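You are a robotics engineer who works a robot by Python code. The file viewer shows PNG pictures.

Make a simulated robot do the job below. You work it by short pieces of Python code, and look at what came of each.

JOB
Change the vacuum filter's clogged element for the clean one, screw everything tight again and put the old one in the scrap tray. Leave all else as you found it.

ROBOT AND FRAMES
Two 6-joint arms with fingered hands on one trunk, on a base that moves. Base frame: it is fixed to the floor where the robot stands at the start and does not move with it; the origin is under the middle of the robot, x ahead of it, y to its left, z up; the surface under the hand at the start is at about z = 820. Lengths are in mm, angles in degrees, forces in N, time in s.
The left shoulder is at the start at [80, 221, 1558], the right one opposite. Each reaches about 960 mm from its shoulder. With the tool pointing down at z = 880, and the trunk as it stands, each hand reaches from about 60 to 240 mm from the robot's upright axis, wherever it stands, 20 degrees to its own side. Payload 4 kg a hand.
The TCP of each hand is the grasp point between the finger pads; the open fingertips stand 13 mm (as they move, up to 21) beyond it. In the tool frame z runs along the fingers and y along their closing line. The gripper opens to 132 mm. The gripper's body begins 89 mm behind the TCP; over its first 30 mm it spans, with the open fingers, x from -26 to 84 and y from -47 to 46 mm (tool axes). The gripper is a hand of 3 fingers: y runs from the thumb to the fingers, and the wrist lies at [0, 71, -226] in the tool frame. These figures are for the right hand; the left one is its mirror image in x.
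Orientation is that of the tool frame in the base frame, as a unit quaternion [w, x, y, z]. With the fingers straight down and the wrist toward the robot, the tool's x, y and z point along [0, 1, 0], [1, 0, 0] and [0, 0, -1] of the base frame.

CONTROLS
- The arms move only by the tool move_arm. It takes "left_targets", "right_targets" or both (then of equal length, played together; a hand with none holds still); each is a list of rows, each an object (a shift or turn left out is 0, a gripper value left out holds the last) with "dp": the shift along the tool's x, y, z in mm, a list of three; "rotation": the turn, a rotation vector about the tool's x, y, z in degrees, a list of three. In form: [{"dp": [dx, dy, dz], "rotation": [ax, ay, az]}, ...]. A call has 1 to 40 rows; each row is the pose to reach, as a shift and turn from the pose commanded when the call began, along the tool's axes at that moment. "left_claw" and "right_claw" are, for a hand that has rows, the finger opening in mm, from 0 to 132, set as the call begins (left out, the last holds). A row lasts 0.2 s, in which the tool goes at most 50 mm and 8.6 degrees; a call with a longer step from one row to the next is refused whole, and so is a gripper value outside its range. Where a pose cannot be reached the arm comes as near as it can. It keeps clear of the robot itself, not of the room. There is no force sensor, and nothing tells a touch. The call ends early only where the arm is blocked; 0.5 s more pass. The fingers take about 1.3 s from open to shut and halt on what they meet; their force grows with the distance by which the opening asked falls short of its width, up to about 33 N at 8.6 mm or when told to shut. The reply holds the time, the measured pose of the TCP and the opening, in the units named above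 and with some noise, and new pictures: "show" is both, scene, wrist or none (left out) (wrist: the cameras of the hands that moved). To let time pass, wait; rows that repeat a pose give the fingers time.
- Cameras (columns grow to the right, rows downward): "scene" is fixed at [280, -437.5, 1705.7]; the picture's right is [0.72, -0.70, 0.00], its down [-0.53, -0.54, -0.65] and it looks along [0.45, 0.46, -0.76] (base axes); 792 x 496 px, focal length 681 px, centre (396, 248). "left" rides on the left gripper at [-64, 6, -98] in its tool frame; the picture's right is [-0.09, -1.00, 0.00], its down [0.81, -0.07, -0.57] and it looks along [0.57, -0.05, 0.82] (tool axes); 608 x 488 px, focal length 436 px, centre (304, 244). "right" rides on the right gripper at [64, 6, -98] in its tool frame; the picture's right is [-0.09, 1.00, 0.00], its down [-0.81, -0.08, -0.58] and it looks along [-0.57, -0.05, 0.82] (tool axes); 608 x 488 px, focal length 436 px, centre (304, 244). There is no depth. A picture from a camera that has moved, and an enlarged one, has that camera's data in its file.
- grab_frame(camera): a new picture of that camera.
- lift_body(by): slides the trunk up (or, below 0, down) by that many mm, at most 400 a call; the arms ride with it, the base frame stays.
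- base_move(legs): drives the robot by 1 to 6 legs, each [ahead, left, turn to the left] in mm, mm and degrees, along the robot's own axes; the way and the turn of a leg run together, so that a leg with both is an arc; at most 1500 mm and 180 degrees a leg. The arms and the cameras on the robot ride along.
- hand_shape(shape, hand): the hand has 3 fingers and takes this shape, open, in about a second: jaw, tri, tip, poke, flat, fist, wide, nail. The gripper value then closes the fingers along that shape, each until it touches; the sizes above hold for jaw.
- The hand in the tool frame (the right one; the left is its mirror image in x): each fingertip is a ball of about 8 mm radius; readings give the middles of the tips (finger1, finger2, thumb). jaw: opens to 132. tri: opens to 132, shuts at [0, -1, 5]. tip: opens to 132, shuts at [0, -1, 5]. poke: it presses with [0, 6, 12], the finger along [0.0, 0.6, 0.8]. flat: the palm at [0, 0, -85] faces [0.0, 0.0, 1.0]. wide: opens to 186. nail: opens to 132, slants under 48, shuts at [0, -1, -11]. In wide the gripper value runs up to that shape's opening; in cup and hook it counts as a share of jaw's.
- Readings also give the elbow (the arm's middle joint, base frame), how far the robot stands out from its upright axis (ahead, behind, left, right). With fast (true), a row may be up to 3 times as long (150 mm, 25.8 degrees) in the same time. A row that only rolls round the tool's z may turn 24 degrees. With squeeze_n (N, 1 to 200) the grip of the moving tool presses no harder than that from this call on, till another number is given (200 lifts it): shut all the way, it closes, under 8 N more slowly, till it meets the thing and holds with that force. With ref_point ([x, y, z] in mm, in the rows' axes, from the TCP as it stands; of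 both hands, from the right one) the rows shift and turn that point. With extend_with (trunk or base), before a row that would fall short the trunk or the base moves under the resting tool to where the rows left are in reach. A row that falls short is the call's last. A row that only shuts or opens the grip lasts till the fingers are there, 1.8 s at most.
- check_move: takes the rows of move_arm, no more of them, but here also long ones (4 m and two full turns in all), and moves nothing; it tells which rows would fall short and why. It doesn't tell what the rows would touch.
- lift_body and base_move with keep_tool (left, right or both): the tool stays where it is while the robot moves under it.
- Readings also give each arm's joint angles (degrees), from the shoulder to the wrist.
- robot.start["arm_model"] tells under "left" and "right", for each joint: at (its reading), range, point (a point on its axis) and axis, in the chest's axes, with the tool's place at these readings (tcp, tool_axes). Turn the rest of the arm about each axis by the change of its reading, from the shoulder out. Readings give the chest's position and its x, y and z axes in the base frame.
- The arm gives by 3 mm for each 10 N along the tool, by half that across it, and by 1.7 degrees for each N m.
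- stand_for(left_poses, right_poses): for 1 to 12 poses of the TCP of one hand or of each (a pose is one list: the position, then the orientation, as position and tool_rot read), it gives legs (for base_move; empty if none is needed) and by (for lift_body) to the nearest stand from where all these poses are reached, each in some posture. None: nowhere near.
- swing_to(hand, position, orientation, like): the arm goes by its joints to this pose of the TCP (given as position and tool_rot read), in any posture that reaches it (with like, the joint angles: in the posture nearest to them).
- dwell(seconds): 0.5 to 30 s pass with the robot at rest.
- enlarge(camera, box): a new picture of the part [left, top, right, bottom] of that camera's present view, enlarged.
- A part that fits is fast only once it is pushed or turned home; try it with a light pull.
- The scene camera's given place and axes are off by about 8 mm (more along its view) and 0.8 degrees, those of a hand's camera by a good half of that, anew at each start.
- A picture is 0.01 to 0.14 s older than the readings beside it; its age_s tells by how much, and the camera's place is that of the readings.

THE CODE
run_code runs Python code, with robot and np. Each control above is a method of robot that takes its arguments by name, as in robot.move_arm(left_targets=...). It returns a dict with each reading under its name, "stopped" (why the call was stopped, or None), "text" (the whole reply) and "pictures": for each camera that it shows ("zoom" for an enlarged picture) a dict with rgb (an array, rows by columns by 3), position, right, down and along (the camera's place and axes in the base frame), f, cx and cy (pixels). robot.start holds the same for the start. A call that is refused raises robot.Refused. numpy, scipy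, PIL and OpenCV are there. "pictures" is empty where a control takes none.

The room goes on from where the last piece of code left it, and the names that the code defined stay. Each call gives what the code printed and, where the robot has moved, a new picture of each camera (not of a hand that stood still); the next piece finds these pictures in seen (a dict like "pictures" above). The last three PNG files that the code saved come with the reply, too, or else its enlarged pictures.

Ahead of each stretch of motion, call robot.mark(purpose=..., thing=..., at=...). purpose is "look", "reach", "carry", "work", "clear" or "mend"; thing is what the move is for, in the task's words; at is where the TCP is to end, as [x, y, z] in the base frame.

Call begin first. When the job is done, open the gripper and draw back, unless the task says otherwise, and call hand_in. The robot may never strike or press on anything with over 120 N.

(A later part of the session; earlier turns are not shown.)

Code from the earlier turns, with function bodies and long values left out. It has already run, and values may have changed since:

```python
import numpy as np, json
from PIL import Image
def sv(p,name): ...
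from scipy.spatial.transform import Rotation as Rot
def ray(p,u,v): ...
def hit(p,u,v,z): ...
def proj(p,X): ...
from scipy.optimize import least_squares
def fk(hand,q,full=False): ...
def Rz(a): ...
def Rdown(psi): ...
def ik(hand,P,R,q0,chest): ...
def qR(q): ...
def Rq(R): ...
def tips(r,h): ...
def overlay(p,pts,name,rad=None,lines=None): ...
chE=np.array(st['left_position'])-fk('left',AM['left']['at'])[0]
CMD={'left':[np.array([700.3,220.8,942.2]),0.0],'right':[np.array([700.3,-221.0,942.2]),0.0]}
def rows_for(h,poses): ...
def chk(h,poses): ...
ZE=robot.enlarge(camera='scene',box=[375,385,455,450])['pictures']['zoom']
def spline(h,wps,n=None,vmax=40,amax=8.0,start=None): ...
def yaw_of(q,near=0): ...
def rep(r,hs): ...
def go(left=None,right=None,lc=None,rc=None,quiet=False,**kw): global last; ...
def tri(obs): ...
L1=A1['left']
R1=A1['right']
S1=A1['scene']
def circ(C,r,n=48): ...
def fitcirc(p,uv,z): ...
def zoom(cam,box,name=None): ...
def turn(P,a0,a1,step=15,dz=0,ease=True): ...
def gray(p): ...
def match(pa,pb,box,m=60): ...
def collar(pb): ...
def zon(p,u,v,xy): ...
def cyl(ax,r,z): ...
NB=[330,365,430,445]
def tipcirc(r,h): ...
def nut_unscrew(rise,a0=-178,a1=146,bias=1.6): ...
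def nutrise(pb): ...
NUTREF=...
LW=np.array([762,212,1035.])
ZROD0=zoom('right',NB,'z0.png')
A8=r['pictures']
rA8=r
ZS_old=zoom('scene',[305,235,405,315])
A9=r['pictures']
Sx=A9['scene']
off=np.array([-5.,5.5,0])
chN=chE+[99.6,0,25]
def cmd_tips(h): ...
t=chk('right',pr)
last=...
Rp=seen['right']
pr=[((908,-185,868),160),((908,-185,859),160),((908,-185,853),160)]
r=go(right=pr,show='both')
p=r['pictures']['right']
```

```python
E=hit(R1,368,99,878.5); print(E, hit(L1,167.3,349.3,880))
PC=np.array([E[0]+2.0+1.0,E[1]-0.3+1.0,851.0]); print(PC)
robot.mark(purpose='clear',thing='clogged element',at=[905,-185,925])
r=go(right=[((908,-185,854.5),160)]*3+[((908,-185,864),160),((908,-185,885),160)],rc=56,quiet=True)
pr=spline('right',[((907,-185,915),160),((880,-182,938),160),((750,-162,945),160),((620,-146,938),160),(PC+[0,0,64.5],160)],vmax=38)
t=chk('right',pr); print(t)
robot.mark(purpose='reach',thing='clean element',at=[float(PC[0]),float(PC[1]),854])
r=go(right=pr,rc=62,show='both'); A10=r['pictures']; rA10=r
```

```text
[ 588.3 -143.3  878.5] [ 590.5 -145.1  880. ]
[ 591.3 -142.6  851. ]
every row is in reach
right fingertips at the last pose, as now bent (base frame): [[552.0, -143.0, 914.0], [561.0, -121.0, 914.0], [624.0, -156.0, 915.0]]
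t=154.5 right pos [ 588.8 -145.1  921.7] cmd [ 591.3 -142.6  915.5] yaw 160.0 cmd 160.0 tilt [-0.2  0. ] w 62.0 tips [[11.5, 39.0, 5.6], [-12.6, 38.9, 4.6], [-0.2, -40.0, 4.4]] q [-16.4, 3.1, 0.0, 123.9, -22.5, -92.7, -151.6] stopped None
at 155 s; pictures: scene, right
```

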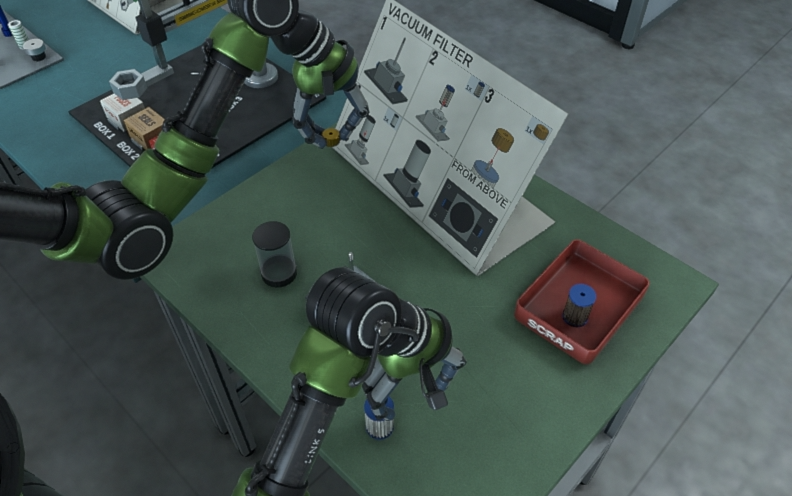

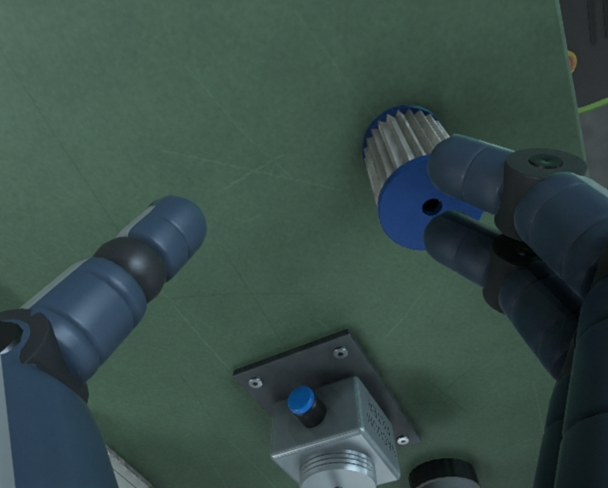

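```python
Rp=A10['right']
zz=zoom('right',[340,90,520,270],'z0.png'); zs=zoom('scene',[330,370,450,460],'z1.png')
print('ref old', hit(A8['right'],309.5,148,941), rA8['right_position'])
for z in (878,880,882): print(z,hit(Rp,432,206,z))
print('screws',[hit(Rp,u,v,827) for u,v in [(255,383),(340,353),(403,440)]],[hit(R1,u,v,827) for u,v in [(308,281),(371,255),(414,332)]])
print(hit(A10['scene'],380,438,820)+off, hit(S1,412,440,820)+off)
print(cmd_tips('right'), tips(rA10,'right'))
```

```text
ref old [664.9  64.9 941. ] [669.1, 70.4, 982.3]
878 [ 554.2 -109.2  878. ]
880 [ 554.3 -110.5  880. ]
882 [ 554.4 -111.9  882. ]
screws [array([702.5,  10.1, 827. ]), array([636.9,   7.2, 827. ]), array([631.6, 122.9, 827. ])] [array([701.7,  12.3, 827. ]), array([635.9,   9.2, 827. ]), array([630.4, 124.3, 827. ])]
[ 546.7 -122.2  820. ] [ 576.3 -155.1  820. ]
every row is in reach
right fingertips at the last pose, as now bent (base frame): [[549.0, -142.0, 914.0], [557.0, -119.0, 914.0], [627.0, -158.0, 915.0]] [[ 548.2 -142.5  916.2]
 [ 556.6 -119.9  917.2]
 [ 626.4 -158.6  917.2]]
at 155 s; pictures: scene, z0.png, z1.png
```

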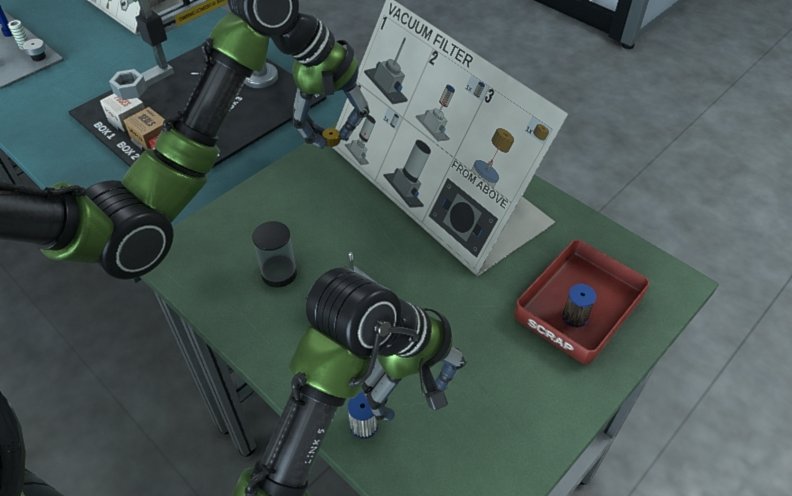

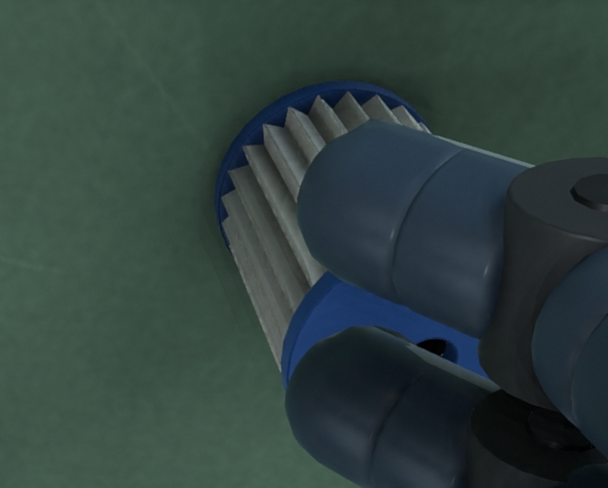

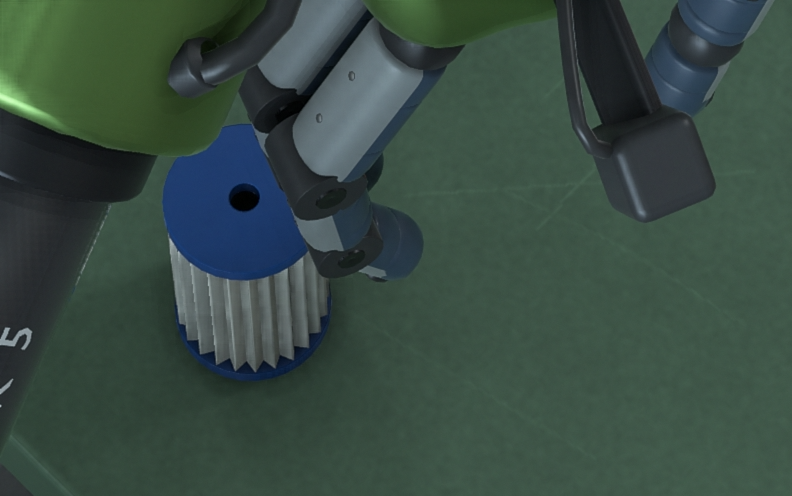

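```python
import time
za=zoom('scene',[330,370,450,460]); time.sleep(1.0); zb_=zoom('scene',[330,370,450,460],'z1.png')
print(match(za,zb_,(170,170,280,370),m=60))
Rp=robot.grab_frame(camera='right')['pictures']['right']; sv(Rp,'z0.png')
zz=zoom('right',[340,90,520,270])
# calibrate the scene view with the element's first place
ZE0=ZE
d=hit(zb_,244,198,880)-hit(ZE0,383,174,880); print('shift',d,'new',np.array([590.3,-143.6,880])+d)
print(hit(zz,434,351,880))
```

```text
(array([ 0., -0.], dtype=float32), 1.0)
shift [-46.5  49.2   0. ] new [543.8 -94.4 880. ]
[539.6 -97.1 880. ]
at 155 s; pictures: z1.png, z0.png
```

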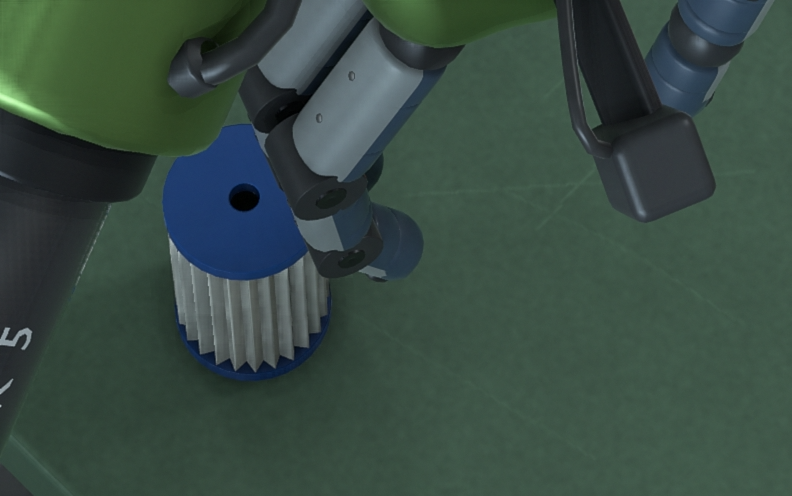

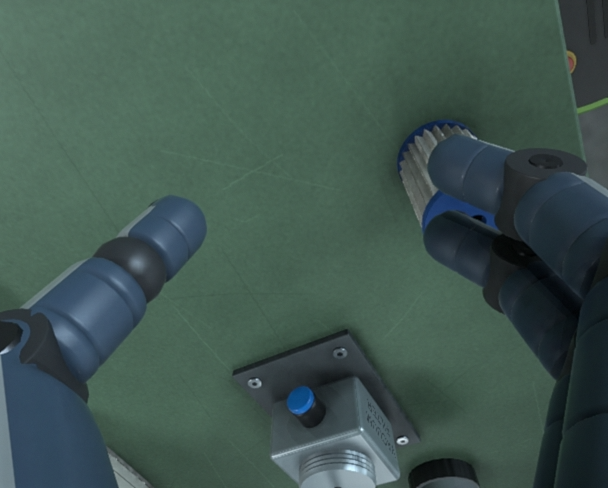

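```python
PC=np.array([545.0,-92.8,849.5])
pr=spline('right',[(PC+[0,0,64.5],160)],vmax=20)
print(chk('right',pr+[(PC,160)]))
robot.mark(purpose='reach',thing='clean element',at=[544,-94,854])
r=go(right=pr,show='both'); A11=r['pictures']
p=A11['right']; print(match(A8['right'],p,(245,90,375,210),m=40))
```

```text
every row is in reach
right fingertips at the last pose, as now bent (base frame): [[503.0, -92.0, 848.0], [511.0, -69.0, 848.0], [581.0, -108.0, 849.0]]
t=156.0 right pos [542.9 -95.3 918.6] cmd [545.  -92.8 914. ] yaw 159.8 cmd 160.0 tilt [-0.2  0. ] w 62.0 tips [[11.5, 39.0, 5.6], [-12.6, 38.9, 4.6], [-0.2, -40.0, 4.4]] q [-27.2, -0.7, 0.0, 127.6, -28.4, -96.4, -143.8] stopped None
(array([ 40, -40]), 0.17)
at 156 s; pictures: scene, right
```

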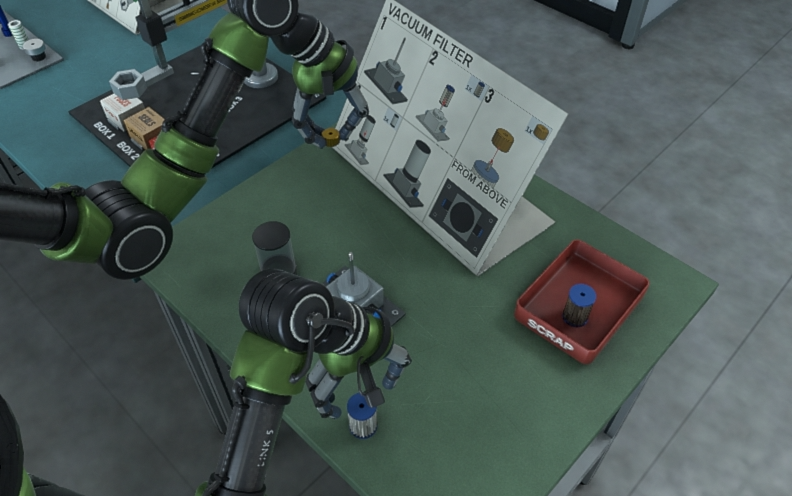

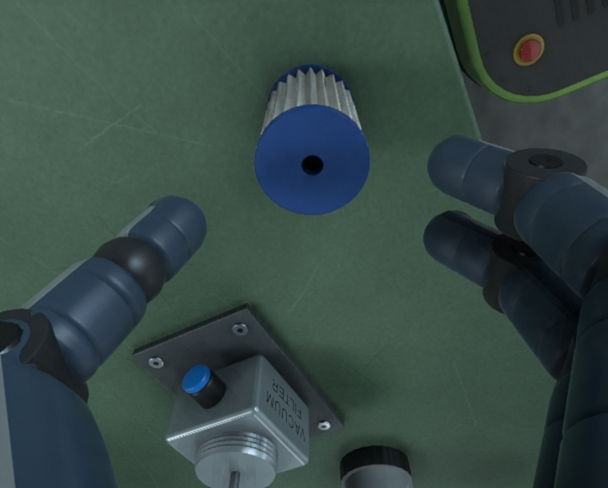

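```python
PC=np.array([546.3,-89.3,849.0])
r=go(right=[(PC+[0,0,48],160),(PC+[0,0,24],160),(PC+[0,0,7],160),(PC,160)],rc=58,show='wrist'); sv(r['pictures']['right'],'z0.png')
r=go(right=[(PC,160)],rc=0,squeeze_n=15,show='wrist'); A12=r['pictures']; print(tipcirc(r,'right'))
```

```text
t=157.5 right pos [542.6 -88.7 854.7] cmd [546.3 -89.3 849. ] yaw 160.0 cmd 160.0 tilt [-0.3 -0. ] w 57.7 tips [[12.0, 37.6, 4.8], [-12.0, 35.7, 5.3], [-0.2, -37.8, 4.3]] q [-27.9, -4.6, 0.0, 119.9, -28.6, -86.6, -137.8] stopped None
t=160.0 right pos [544.4 -89.  852.2] cmd [546.3 -89.3 849. ] yaw 160.0 cmd 160.0 tilt [-0.3 -0. ] w 33.1 tips [[11.6, 25.0, 4.9], [-12.4, 19.8, 3.7], [0.4, -23.6, 2.6]] q [-27.8, -4.5, 0.0, 119.7, -28.5, -86.4, -137.8] stopped None
(array([4.2, 1.1]), np.float64(25.00430334457962))
at 160 s; pictures: scene, right, z0.png
```

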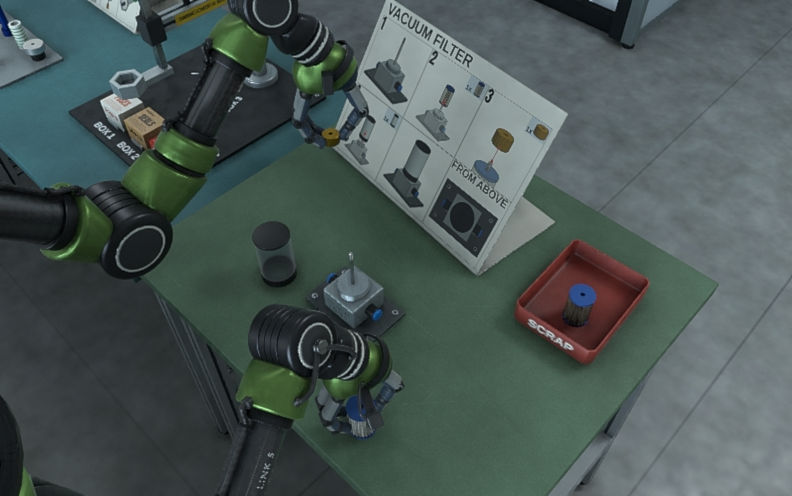

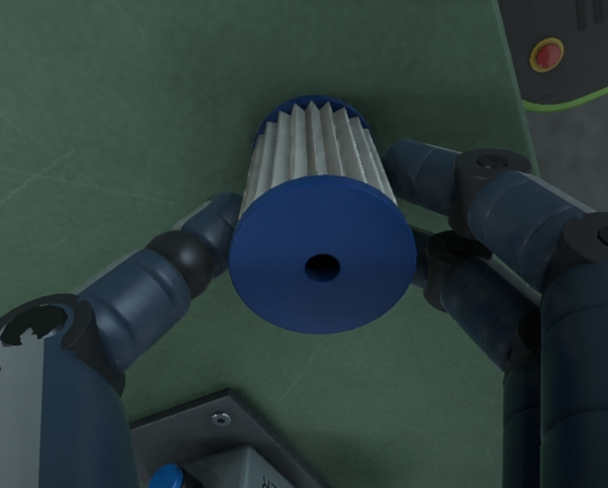

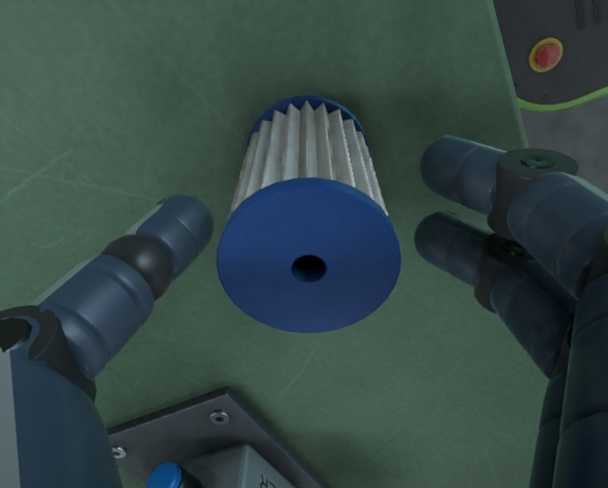

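```python
PI=np.array([671.8,72.0,993.0])
pr=spline('right',[((547,-88,875),160),((585,-42,955),160),((645,38,998),160),(PI,160)],vmax=28)
t=chk('right',pr); print(t)
if 'every row' in t:
    robot.mark(purpose='carry',thing='clean element',at=[670,69,917])
    r=go(right=pr,show='both'); A13=r['pictures']; rA13=r; print(tipcirc(r,'right'))
    ZL_new=zoom('left',[200,330,397,488],'z1.png'); ZS_new=zoom('scene',[290,195,420,315],'z2.png')
```

```text
every row is in reach
right fingertips at the last pose, as now bent (base frame): [[642.0, 68.0, 992.0], [656.0, 89.0, 993.0], [693.0, 62.0, 993.0]]
t=163.0 right pos [670.5  72.2 996.6] cmd [671.8  72.  993. ] yaw 160.0 cmd 160.0 tilt [-0.3 -0.1] w 31.7 tips [[11.6, 25.0, 4.9], [-12.4, 20.5, 5.1], [0.4, -23.6, 2.6]] q [-37.0, 32.2, 0.0, 94.9, -33.3, -100.6, -137.1] stopped None
(array([3.6, 1.2]), np.float64(25.055038295017646))
at 163 s; pictures: scene, right, z1.png, z2.png
```

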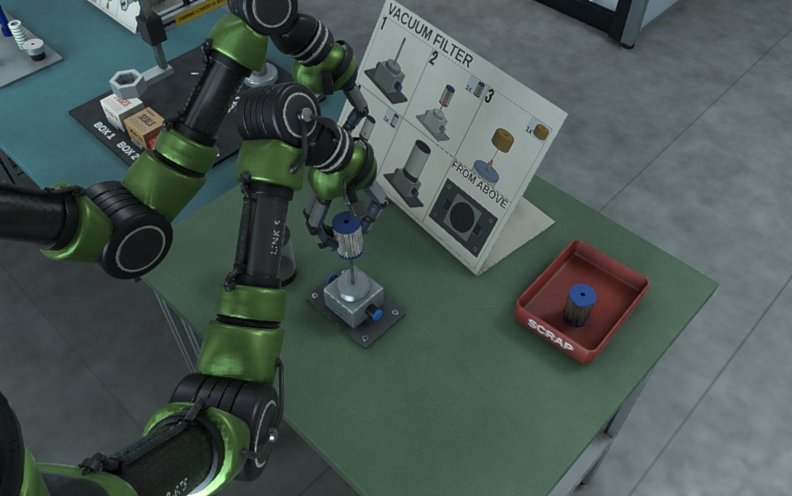

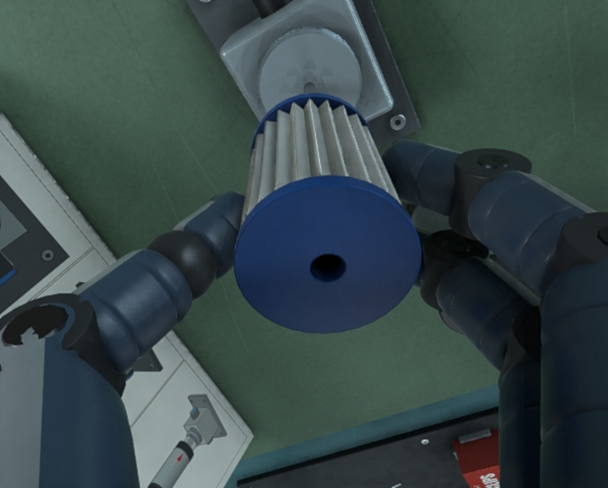

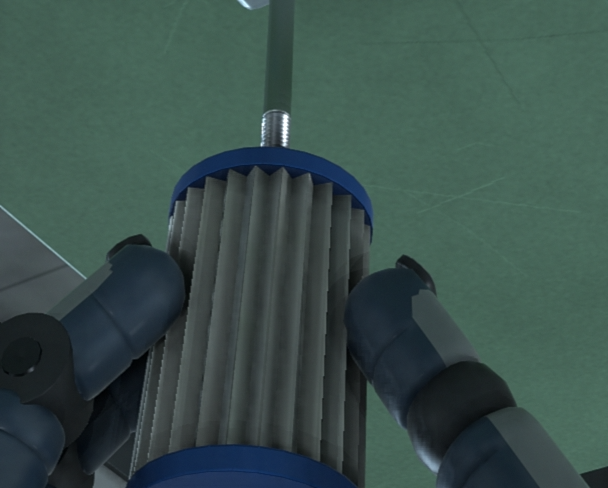

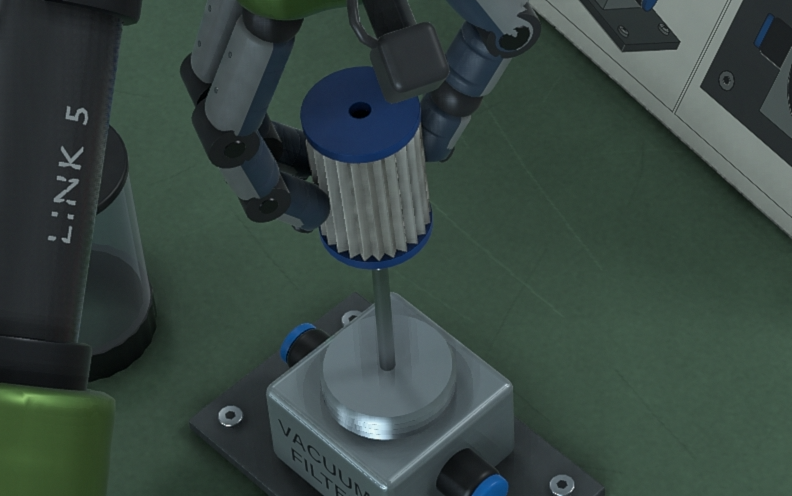

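```python
from scipy.ndimage import map_coordinates, gaussian_filter
AX=np.array([669.2,68.3])
def ring(C,n,r,ang):
    n=n/np.linalg.norm(n); e1=np.cross([0,1,0],n); e1/=np.linalg.norm(e1); e2=np.cross(n,e1)
    return np.array([C+r*(np.cos(a)*e1+np.sin(a)*e2) for a in np.radians(ang)])
def shifted(p,t):
    q=dict(p); q['position']=np.array(p['position'],float)+t; return q
ZR_new=zoom('right',[200,0,450,345])
ZR_b=zoom('right',[240,10,390,130])
ZL_b=zoom('left',[225,265,365,420])
ZS_b=zoom('scene',[315,205,395,310])
def grid(p,name):
    im=Image.fromarray(np.asarray(p['rgb']).astype(np.uint8)); im=im.resize((im.width*2,im.height*2),Image.LANCZOS); im.save(name)
grid(ZR_b,'z0.png'); grid(ZL_b,'z1.png'); grid(ZS_b,'z2.png')
```

```text
at 163 s; pictures: z0.png, z1.png, z2.png
```

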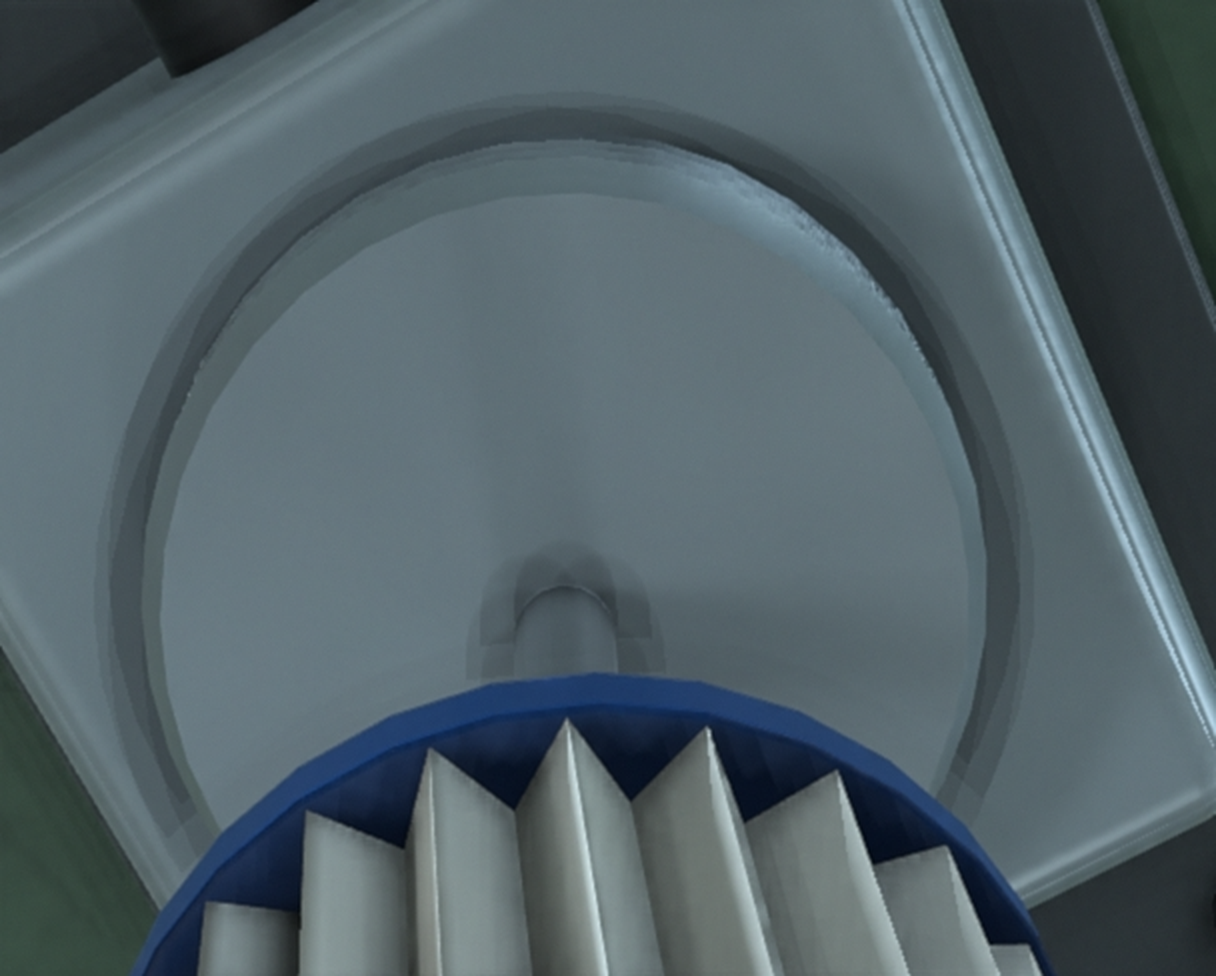

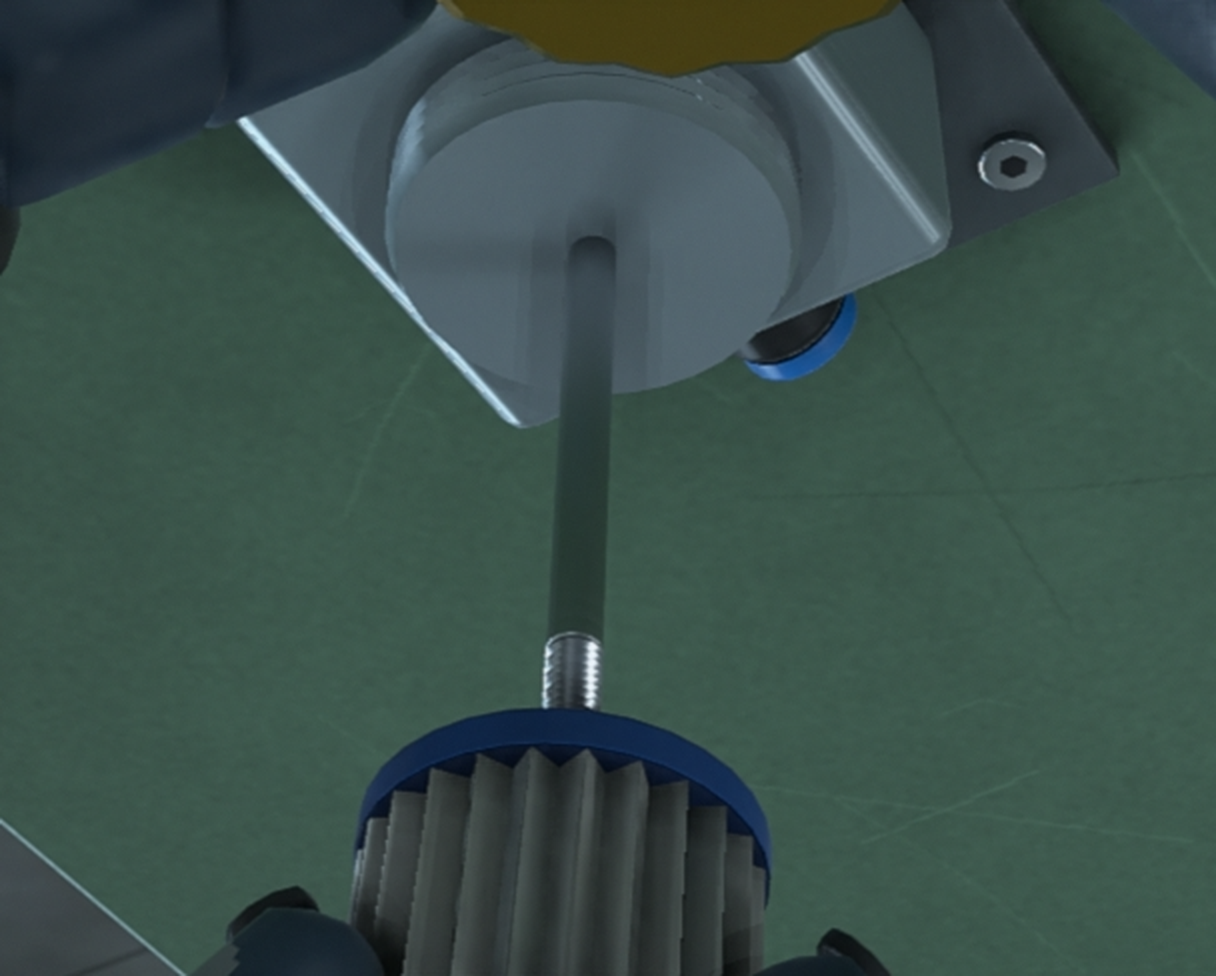

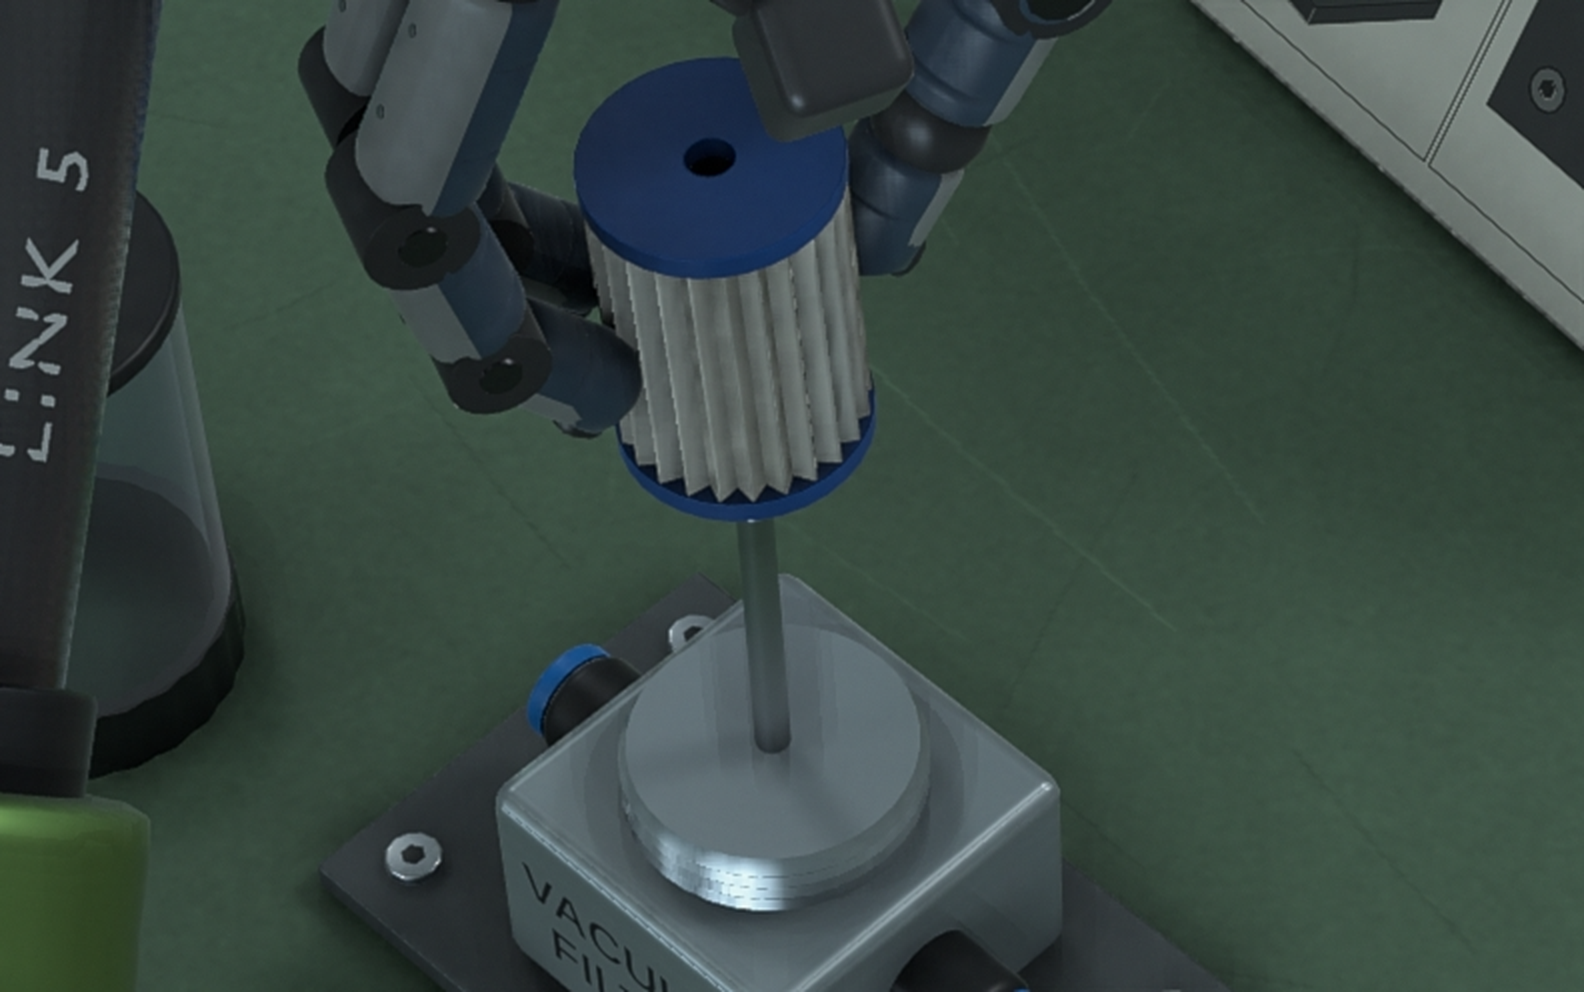

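```python
from scipy.spatial import cKDTree
def projN(p,X):
    d=np.asarray(X,float)-p['position']; z=d@p['along']
    return np.c_[p['cx']+p['f']*(d@p['right'])/z,p['cy']+p['f']*(d@p['down'])/z]
def ringres(p,C,n,r,uv):
    out=[]
    for u,v in uv:
        o,d=ray(p,u,v); t=((C-o)@n)/(d@n); out.append(np.linalg.norm(o+t*d-C)-r)
    return np.array(out)
def ptres(p,X,uv):
    return (proj(p,X)-np.array(uv))*np.linalg.norm(X-p['position'])/p['f']
h2=lambda L:[((u-.5)/2,(v-.5)/2) for u,v in L]
cams=[ZR_b,ZL_b,ZS_b]
foot=h2([(566,634),(593,254),(772,738)])
boss=[h2([(160,600),(972,600),(570,192),(285,305),(855,315)]),h2([(393,240),(790,255),(595,100),(615,392),(460,355)]),h2([(627,740),(921,738),(775,857),(800,626)])]
rim=[h2([(222,830),(296,765),(388,715),(490,685),(597,672),(703,682),(803,713),(893,760),(965,823),(1047,955),(135,972)]),h2([(372,783),(420,742),(480,717),(555,707),(630,716),(700,747),(750,790)]),h2([(620,450),(645,487),(690,512),(742,521),(795,512),(845,478),(872,432)])]
def res(x):
    B=x[:3]; n=np.array([x[3],x[4],1.]); n/=np.linalg.norm(n); Rb=x[5]; out=[]
    C0=np.r_[AX,881]
    for i,p in enumerate(cams):
        t=x[6+3*i:9+3*i]; q=shifted(p,t)
        out+=list(2*ptres(q,C0,foot[i])); out+=list(ringres(q,C0,np.array([0,0,1.]),Rb,boss[i])*.7); out+=list(ringres(q,B,n,20,rim[i])); out+=list(t*0.3/(5 if i<2 else 12))
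    out+=list(ptres(shifted(ZS_b,x[12:15]),B+60*n,h2([(709,157)])[0]))
    out+=list(ptres(shifted(A13['right'],x[6:9]),B+60*n,(328.3,267)))
    return np.array(out)
s=least_squares(res,np.r_[AX,963,0,0,24,np.zeros(9)])
x=s.x; print('bottom off',x[:2]-AX,'z',x[2],'tilt deg',np.degrees(x[3:5]),'boss r',x[5],x[6:],'rms',np.sqrt(np.mean(s.fun**2)))
```

```text
bottom off [-0.7 -0.8] z 962.8516209200341 tilt deg [-1.8  1.3] boss r 24.135700780312156 [  2.1   0.6   3.4  -3.3  -1.7  -6.5 -12.9  -1.6  12.9] rms 0.21625665529049176
at 163 s; pictures: none, as the robot has not moved
```

```python
GC={'right':[CMD['right'][0].copy(),Rdown(CMD['right'][1])]}
def gog(h,poses,claw=None,**kw):
    global last
    P0,Rc=GC[h]
    rows=[{'dp':[float(v) for v in Rc.T@(np.array(P,float)-P0)],'rotation':[float(v) for v in Rot.from_matrix(Rc.T@R).as_rotvec(degrees=True)]} for P,R in poses]
    a={h+'_targets':rows}
    if claw is not None: a[h+'_claw']=claw
    r=robot.move_arm(**a,**kw); last=r
    GC[h]=[np.array(poses[-1][0],float),poses[-1][1]]; CMD[h][0]=GC[h][0].copy()
    rep(r,[h])
    if r['stopped'] or 'short' in r['text']: print('!!!',r['text'])
    return r
def tiltR(rv): return Rot.from_rotvec(np.array(rv,float),degrees=True).as_matrix()
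RI=tiltR([1.2,1.7,0])@Rdown(160)
PI2=PI+[1.7,0.1,0]
r=gog('right',[(PI2+[0,0,-3],RI),(PI2+[0,0,-7],RI),(PI2+[0,0,-10],RI),(PI2+[0,0,-13],RI),(PI2+[0,0,-16],RI)],show='wrist')
p=r['pictures']['right']; print(match(A13['right'],p,(295,240,362,295),m=30),match(A13['right'],p,(280,100,350,150),m=30))
zoom('left',[200,330,397,488],'z1.png'); zoom('scene',[315,205,395,310],'z2.png');
```

```text
t=164.4 right pos [673.3  71.1 980.3] cmd [673.5  72.1 977. ] yaw 160.0 cmd 160.0 tilt [-1.7  1.3] w 31.7 tips [[11.6, 25.0, 4.9], [-12.4, 20.5, 5.1], [0.4, -23.6, 2.6]] q [-36.0, 31.5, 0.0, 93.5, -30.9, -99.3, -135.9] stopped None
(array([-0.1, -0.1], dtype=float32), 1.0) (array([ 0.1, -0.1], dtype=float32), 0.99)
at 164 s; pictures: scene, right, z1.png, z2.png
```

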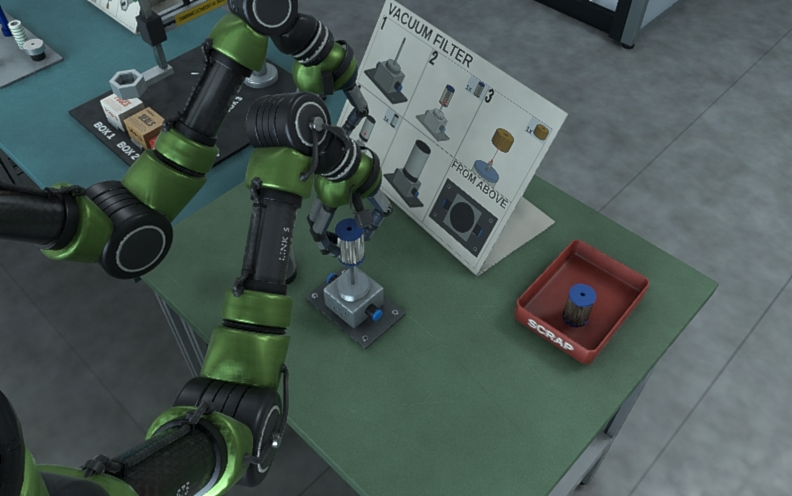

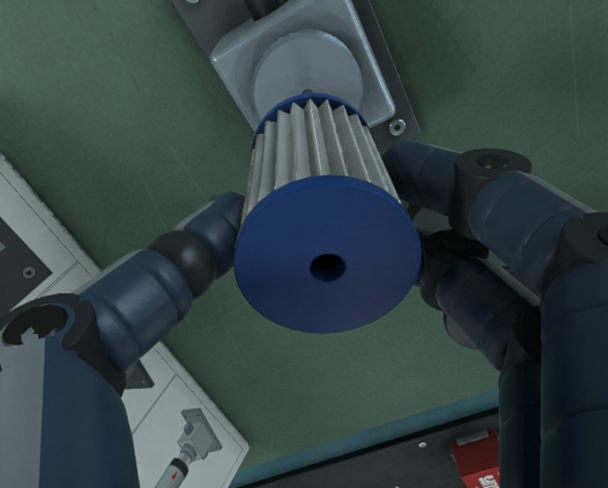

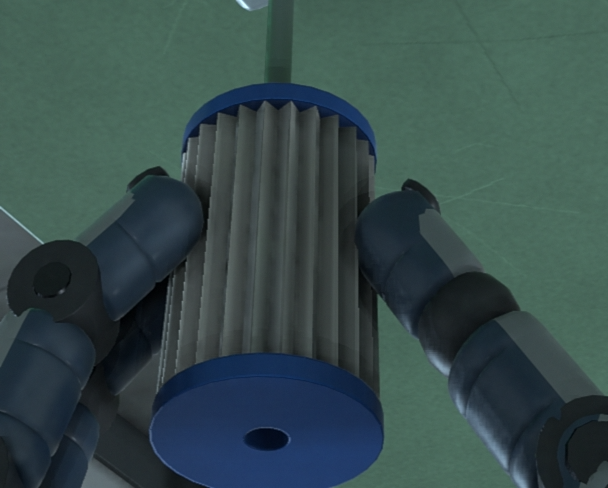

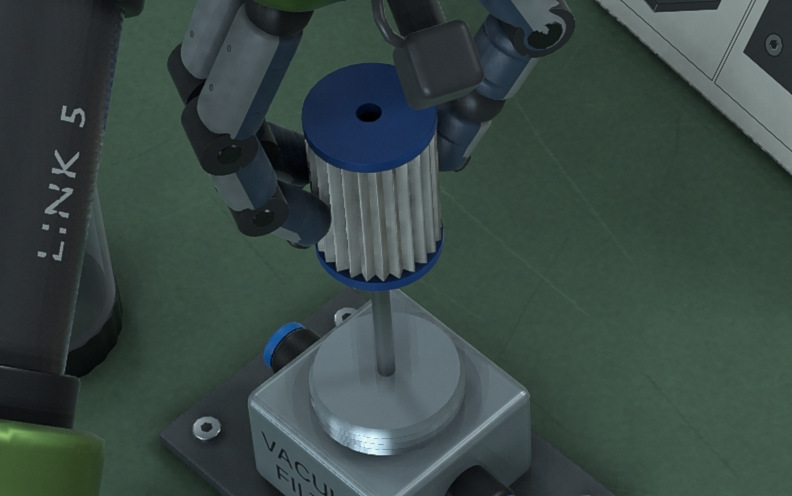

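```python
PI3=PI2+[-0.4,0.3,0]
robot.mark(purpose='work',thing='clean element',at=[671,70,914])
r=gog('right',[(np.r_[PI3[:2],z],RI) for z in (970,960,948,936,926,919,914,911,909)],show='wrist')
p=r['pictures']['right']; print(match(A13['right'],p,(240,170,410,240),m=30),match(A13['right'],p,(280,100,350,150),m=30))
zl=zoom('left',[220,270,360,420],'z1.png'); zs=zoom('scene',[305,235,405,315],'z2.png'); sv(ZS_old,'z0.png')
```

```text
t=166.4 right pos [673.4  71.6 913.8] cmd [673.1  72.4 909. ] yaw 159.8 cmd 160.0 tilt [-1.6  1.4] w 32.2 tips [[11.5, 25.2, 4.3], [-11.7, 19.7, 4.8], [0.4, -23.6, 2.6]] q [-36.0, 27.2, 0.0, 88.5, -30.5, -91.3, -131.1] stopped None
(array([-1.2,  2.7], dtype=float32), 0.95) (array([-0.4,  0. ], dtype=float32), 0.93)
at 166 s; pictures: scene, right, z1.png, z2.png, z0.png
```

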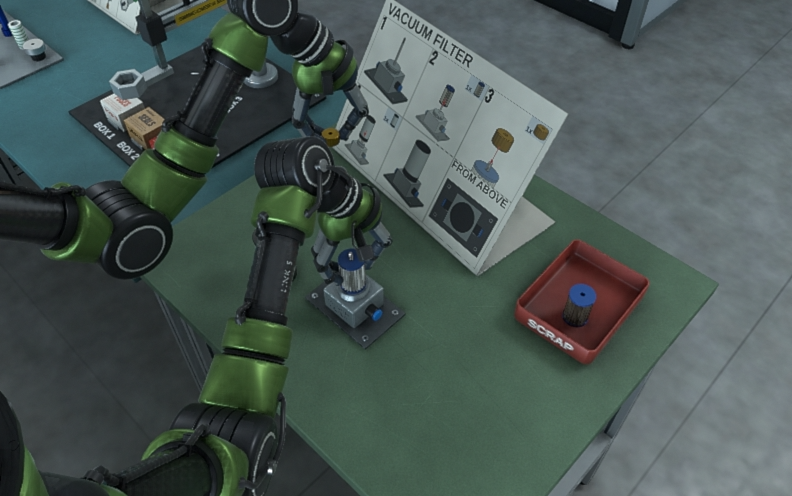

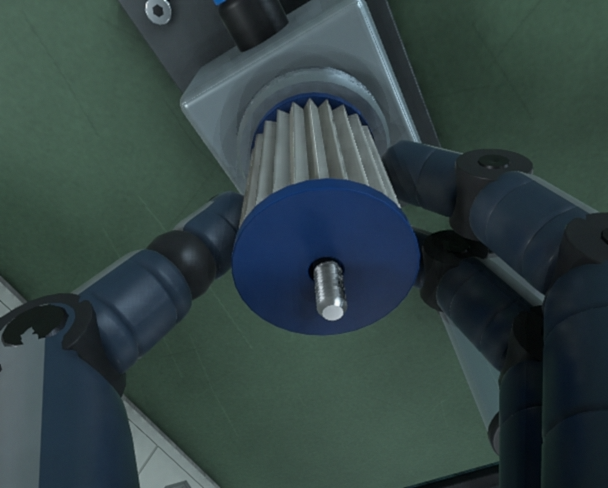

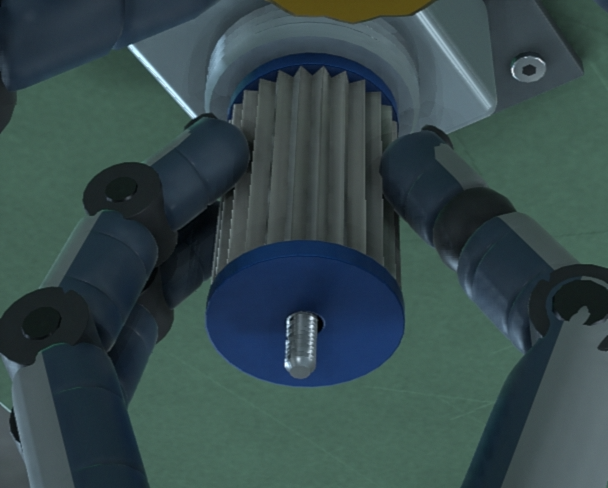

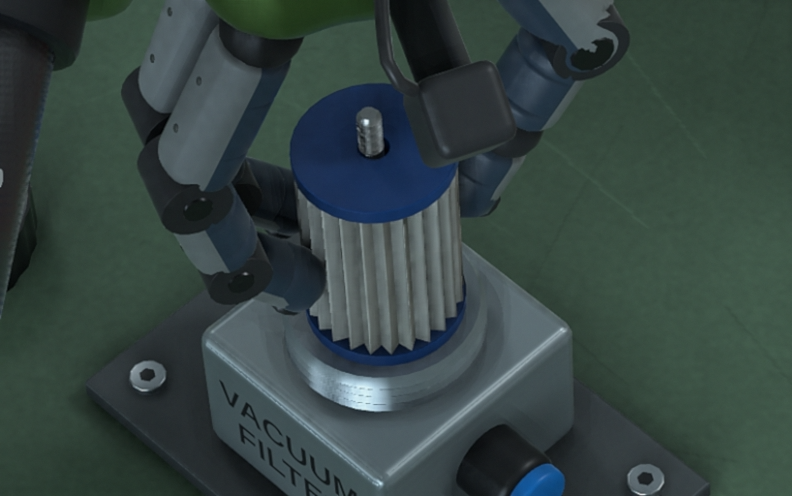

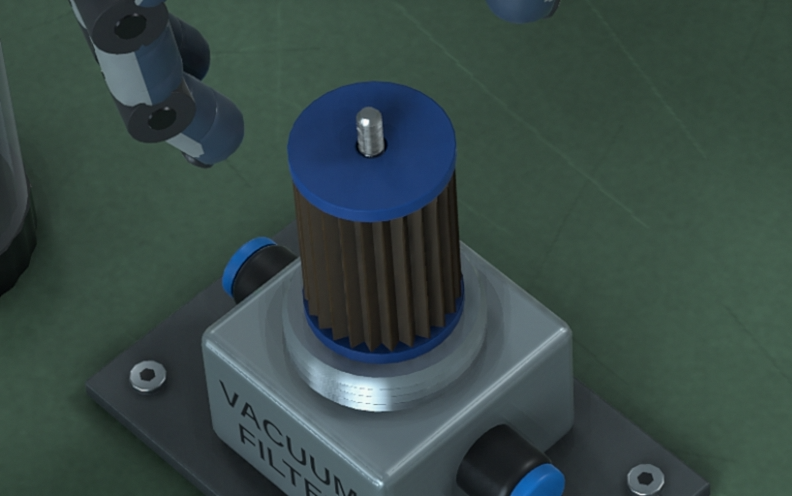

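```python
robot.mark(purpose='clear',thing='clean element',at=[617,-177,1052])
Pn=GC['right'][0]
r=gog('right',[(Pn+[0,0,1],RI)]*3+[(Pn+[0,0,12],RI),(Pn+[0,0,35],RI),(Pn+[-1,-1,62],Rdown(160))],claw=58)
pr=spline('right',[((668,55,992),160),((645,-60,1030),160),((620,-175,1048),160)],vmax=38)
t=chk('right',pr); print(t)
if 'every row' in t:
    r=go(right=pr)
    r=robot.lift_body(by=240,keep_tool='both'); last=r; rep(r,['left','right']); print(r['text'])
    print(cmd_tips('left'))
    ZROD1=zoom('right',NB,'z1.png'); sv(ZROD0,'z0.png')
```

```text
t=168.3 right pos [670.8  70.  973.8] cmd [672.1  71.4 971. ] yaw 159.9 cmd 160.0 tilt [-0.2 -0.1] w 58.1 tips [[11.5, 37.6, 6.1], [-12.0, 37.4, 5.2], [0.0, -38.1, 3.8]] q [-36.9, 30.4, 0.0, 93.7, -33.0, -98.1, -135.6] stopped None
every row is in reach
right fingertips at the last pose, as now bent (base frame): [[579.0, -174.0, 1046.0], [588.0, -152.0, 1047.0], [654.0, -189.0, 1048.0]]
t=170.4 right pos [ 618.9 -175.5 1052.5] cmd [ 620. -175. 1048.] yaw 159.9 cmd 160.0 tilt [-0.2  0. ] w 58.1 tips [[11.5, 37.6, 6.1], [-12.0, 37.4, 5.2], [0.0, -38.1, 3.8]] q [-10.7, 20.3, 0.0, 128.7, -20.6, -111.8, -163.4] stopped None
t=174.5 left pos [ 760.   210.9 1036.4] cmd [ 762.  212. 1035.] yaw 146.1 cmd 146.0 tilt [-0.2  0. ] w 21.0 tips [[-12.2, 13.9, 3.8], [11.4, 16.5, 3.7], [0.6, -19.2, 2.9]] q [3.3, 21.9, 0.0, 76.9, 24.9, -67.1, 139.5] stopped None
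t=174.5 right pos [ 619.1 -177.5 1053.2] cmd [ 620. -175. 1048.] yaw 159.8 cmd 160.0 tilt [-0.1 -0.1] w 58.1 tips [[11.5, 37.6, 6.1], [-12.0, 37.4, 5.2], [0.0, -38.1, 3.8]] q [-10.6, 0.2, 0.0, 108.2, -20.0, -73.6, -149.7] stopped None
t: 174.5
left_position: [760.0, 210.9, 1036.4]
left_tool_rot: [-0.001, -0.47, 0.883, 0.001]
left_grip_width: 21.0
left_shape: jaw
left_fingertips: [[-12.2, 13.9, 3.8], [11.4, 16.5, 3.7], [0.6, -19.2, 2.9]]
left_joint angles: [3.3, 21.9, 0.0, 76.9, 24.9, -67.1, 139.5]
left_elbow: [356.0, 231.0, 1247.3]
right_position: [619.1, -177.5, 1053.2]
right_tool_rot: [-0.001, -0.572, 0.82, 0.0]
right_grip_width: 58.1
right_shape: jaw
right_fingertips: [[11.5, 37.6, 6.1], [-12.0, 37.4, 5.2], [0.0, -38.1, 3.8]]
right_joint angles: [-10.6, 0.2, 0.0, 108.2, -20.0, -73.6, -149.7]
right_elbow: [218.7, -211.1, 1206.1]
trunk travel left (down, up): [-836.0, 4.0]
robot x, y, heading: [100.6, 0.4, 0.0]
stands out: [718.0, 290.0, 308.0, 304.0]
chest position: [104.1, 0.2, 1581.8]
chest axes: [[1.0, -0.0017, -0.0025], [0.0017, 1.0, -0.0002], [0.0025, 0.0002, 1.0]]
every row is in reach
left fingertips at the last pose, as now bent (base frame): [[755.0, 229.0, 1032.0], [740.0, 211.0, 1032.0], [776.0, 200.0, 1033.0]]
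at 175 s; pictures: scene, right, z1.png, z0.png
```

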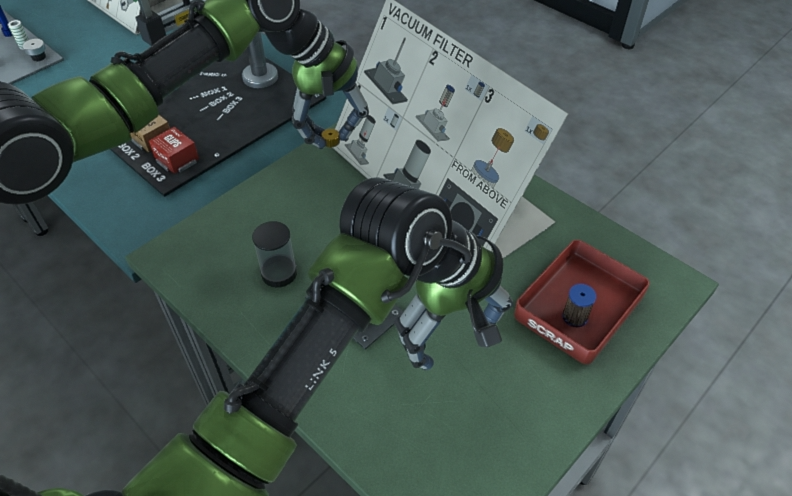

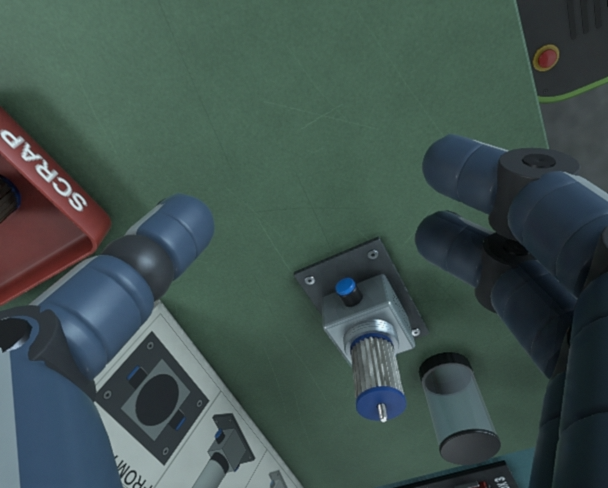

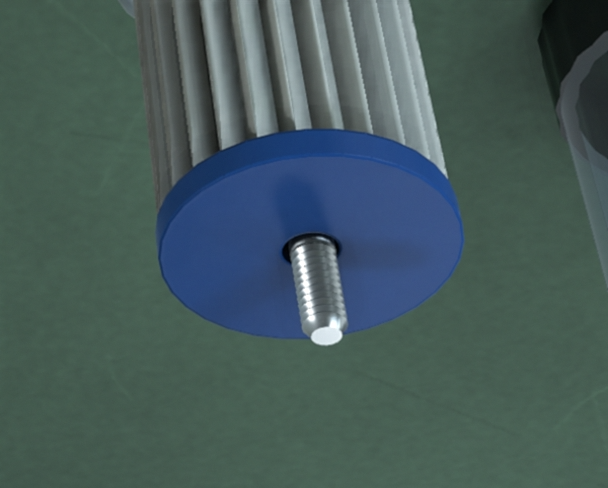

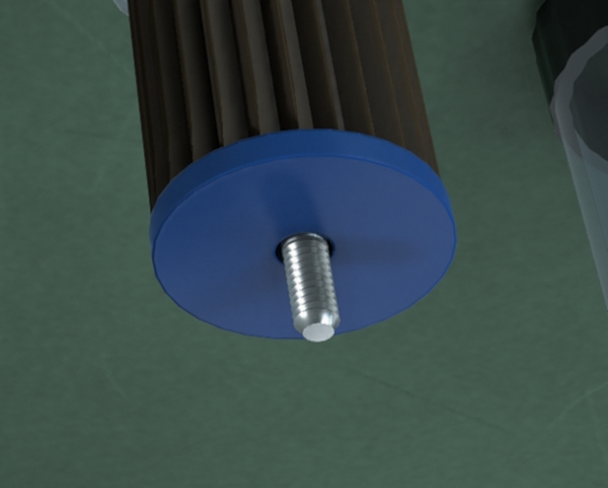

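```python
pl=spline('left',[((700,115,1012),146),((673,73,988),146),((670.7,69.1,978),146),((670.7,69.1,970),146)],vmax=25)
robot.mark(purpose='carry',thing='brass nut',at=[670,68,958])
r=go(left=pl,show='wrist'); A14=r['pictures']; rA14=r
print(match(NUTREF['pic'],A14['left'],(280,215,325,255),m=20))
NB2=[330,375,430,455]
za=zoom('right',NB,'z0.png'); zb=zoom('left',[220,90,390,290],'z1.png'); sv(NUTREF['zoom'],'z2.png')
```

```text
t=176.7 left pos [669.6  66.8 972.1] cmd [670.7  69.1 970. ] yaw 146.1 cmd 146.0 tilt [-0.2  0. ] w 21.0 tips [[-12.2, 13.9, 3.8], [11.4, 16.5, 3.7], [0.6, -19.2, 2.9]] q [-14.9, 9.5, 0.0, 83.4, 14.7, -55.3, 156.6] stopped None
(array([1.6, 0.2], dtype=float32), 0.99)
at 177 s; pictures: scene, left, z0.png, z1.png, z2.png
```

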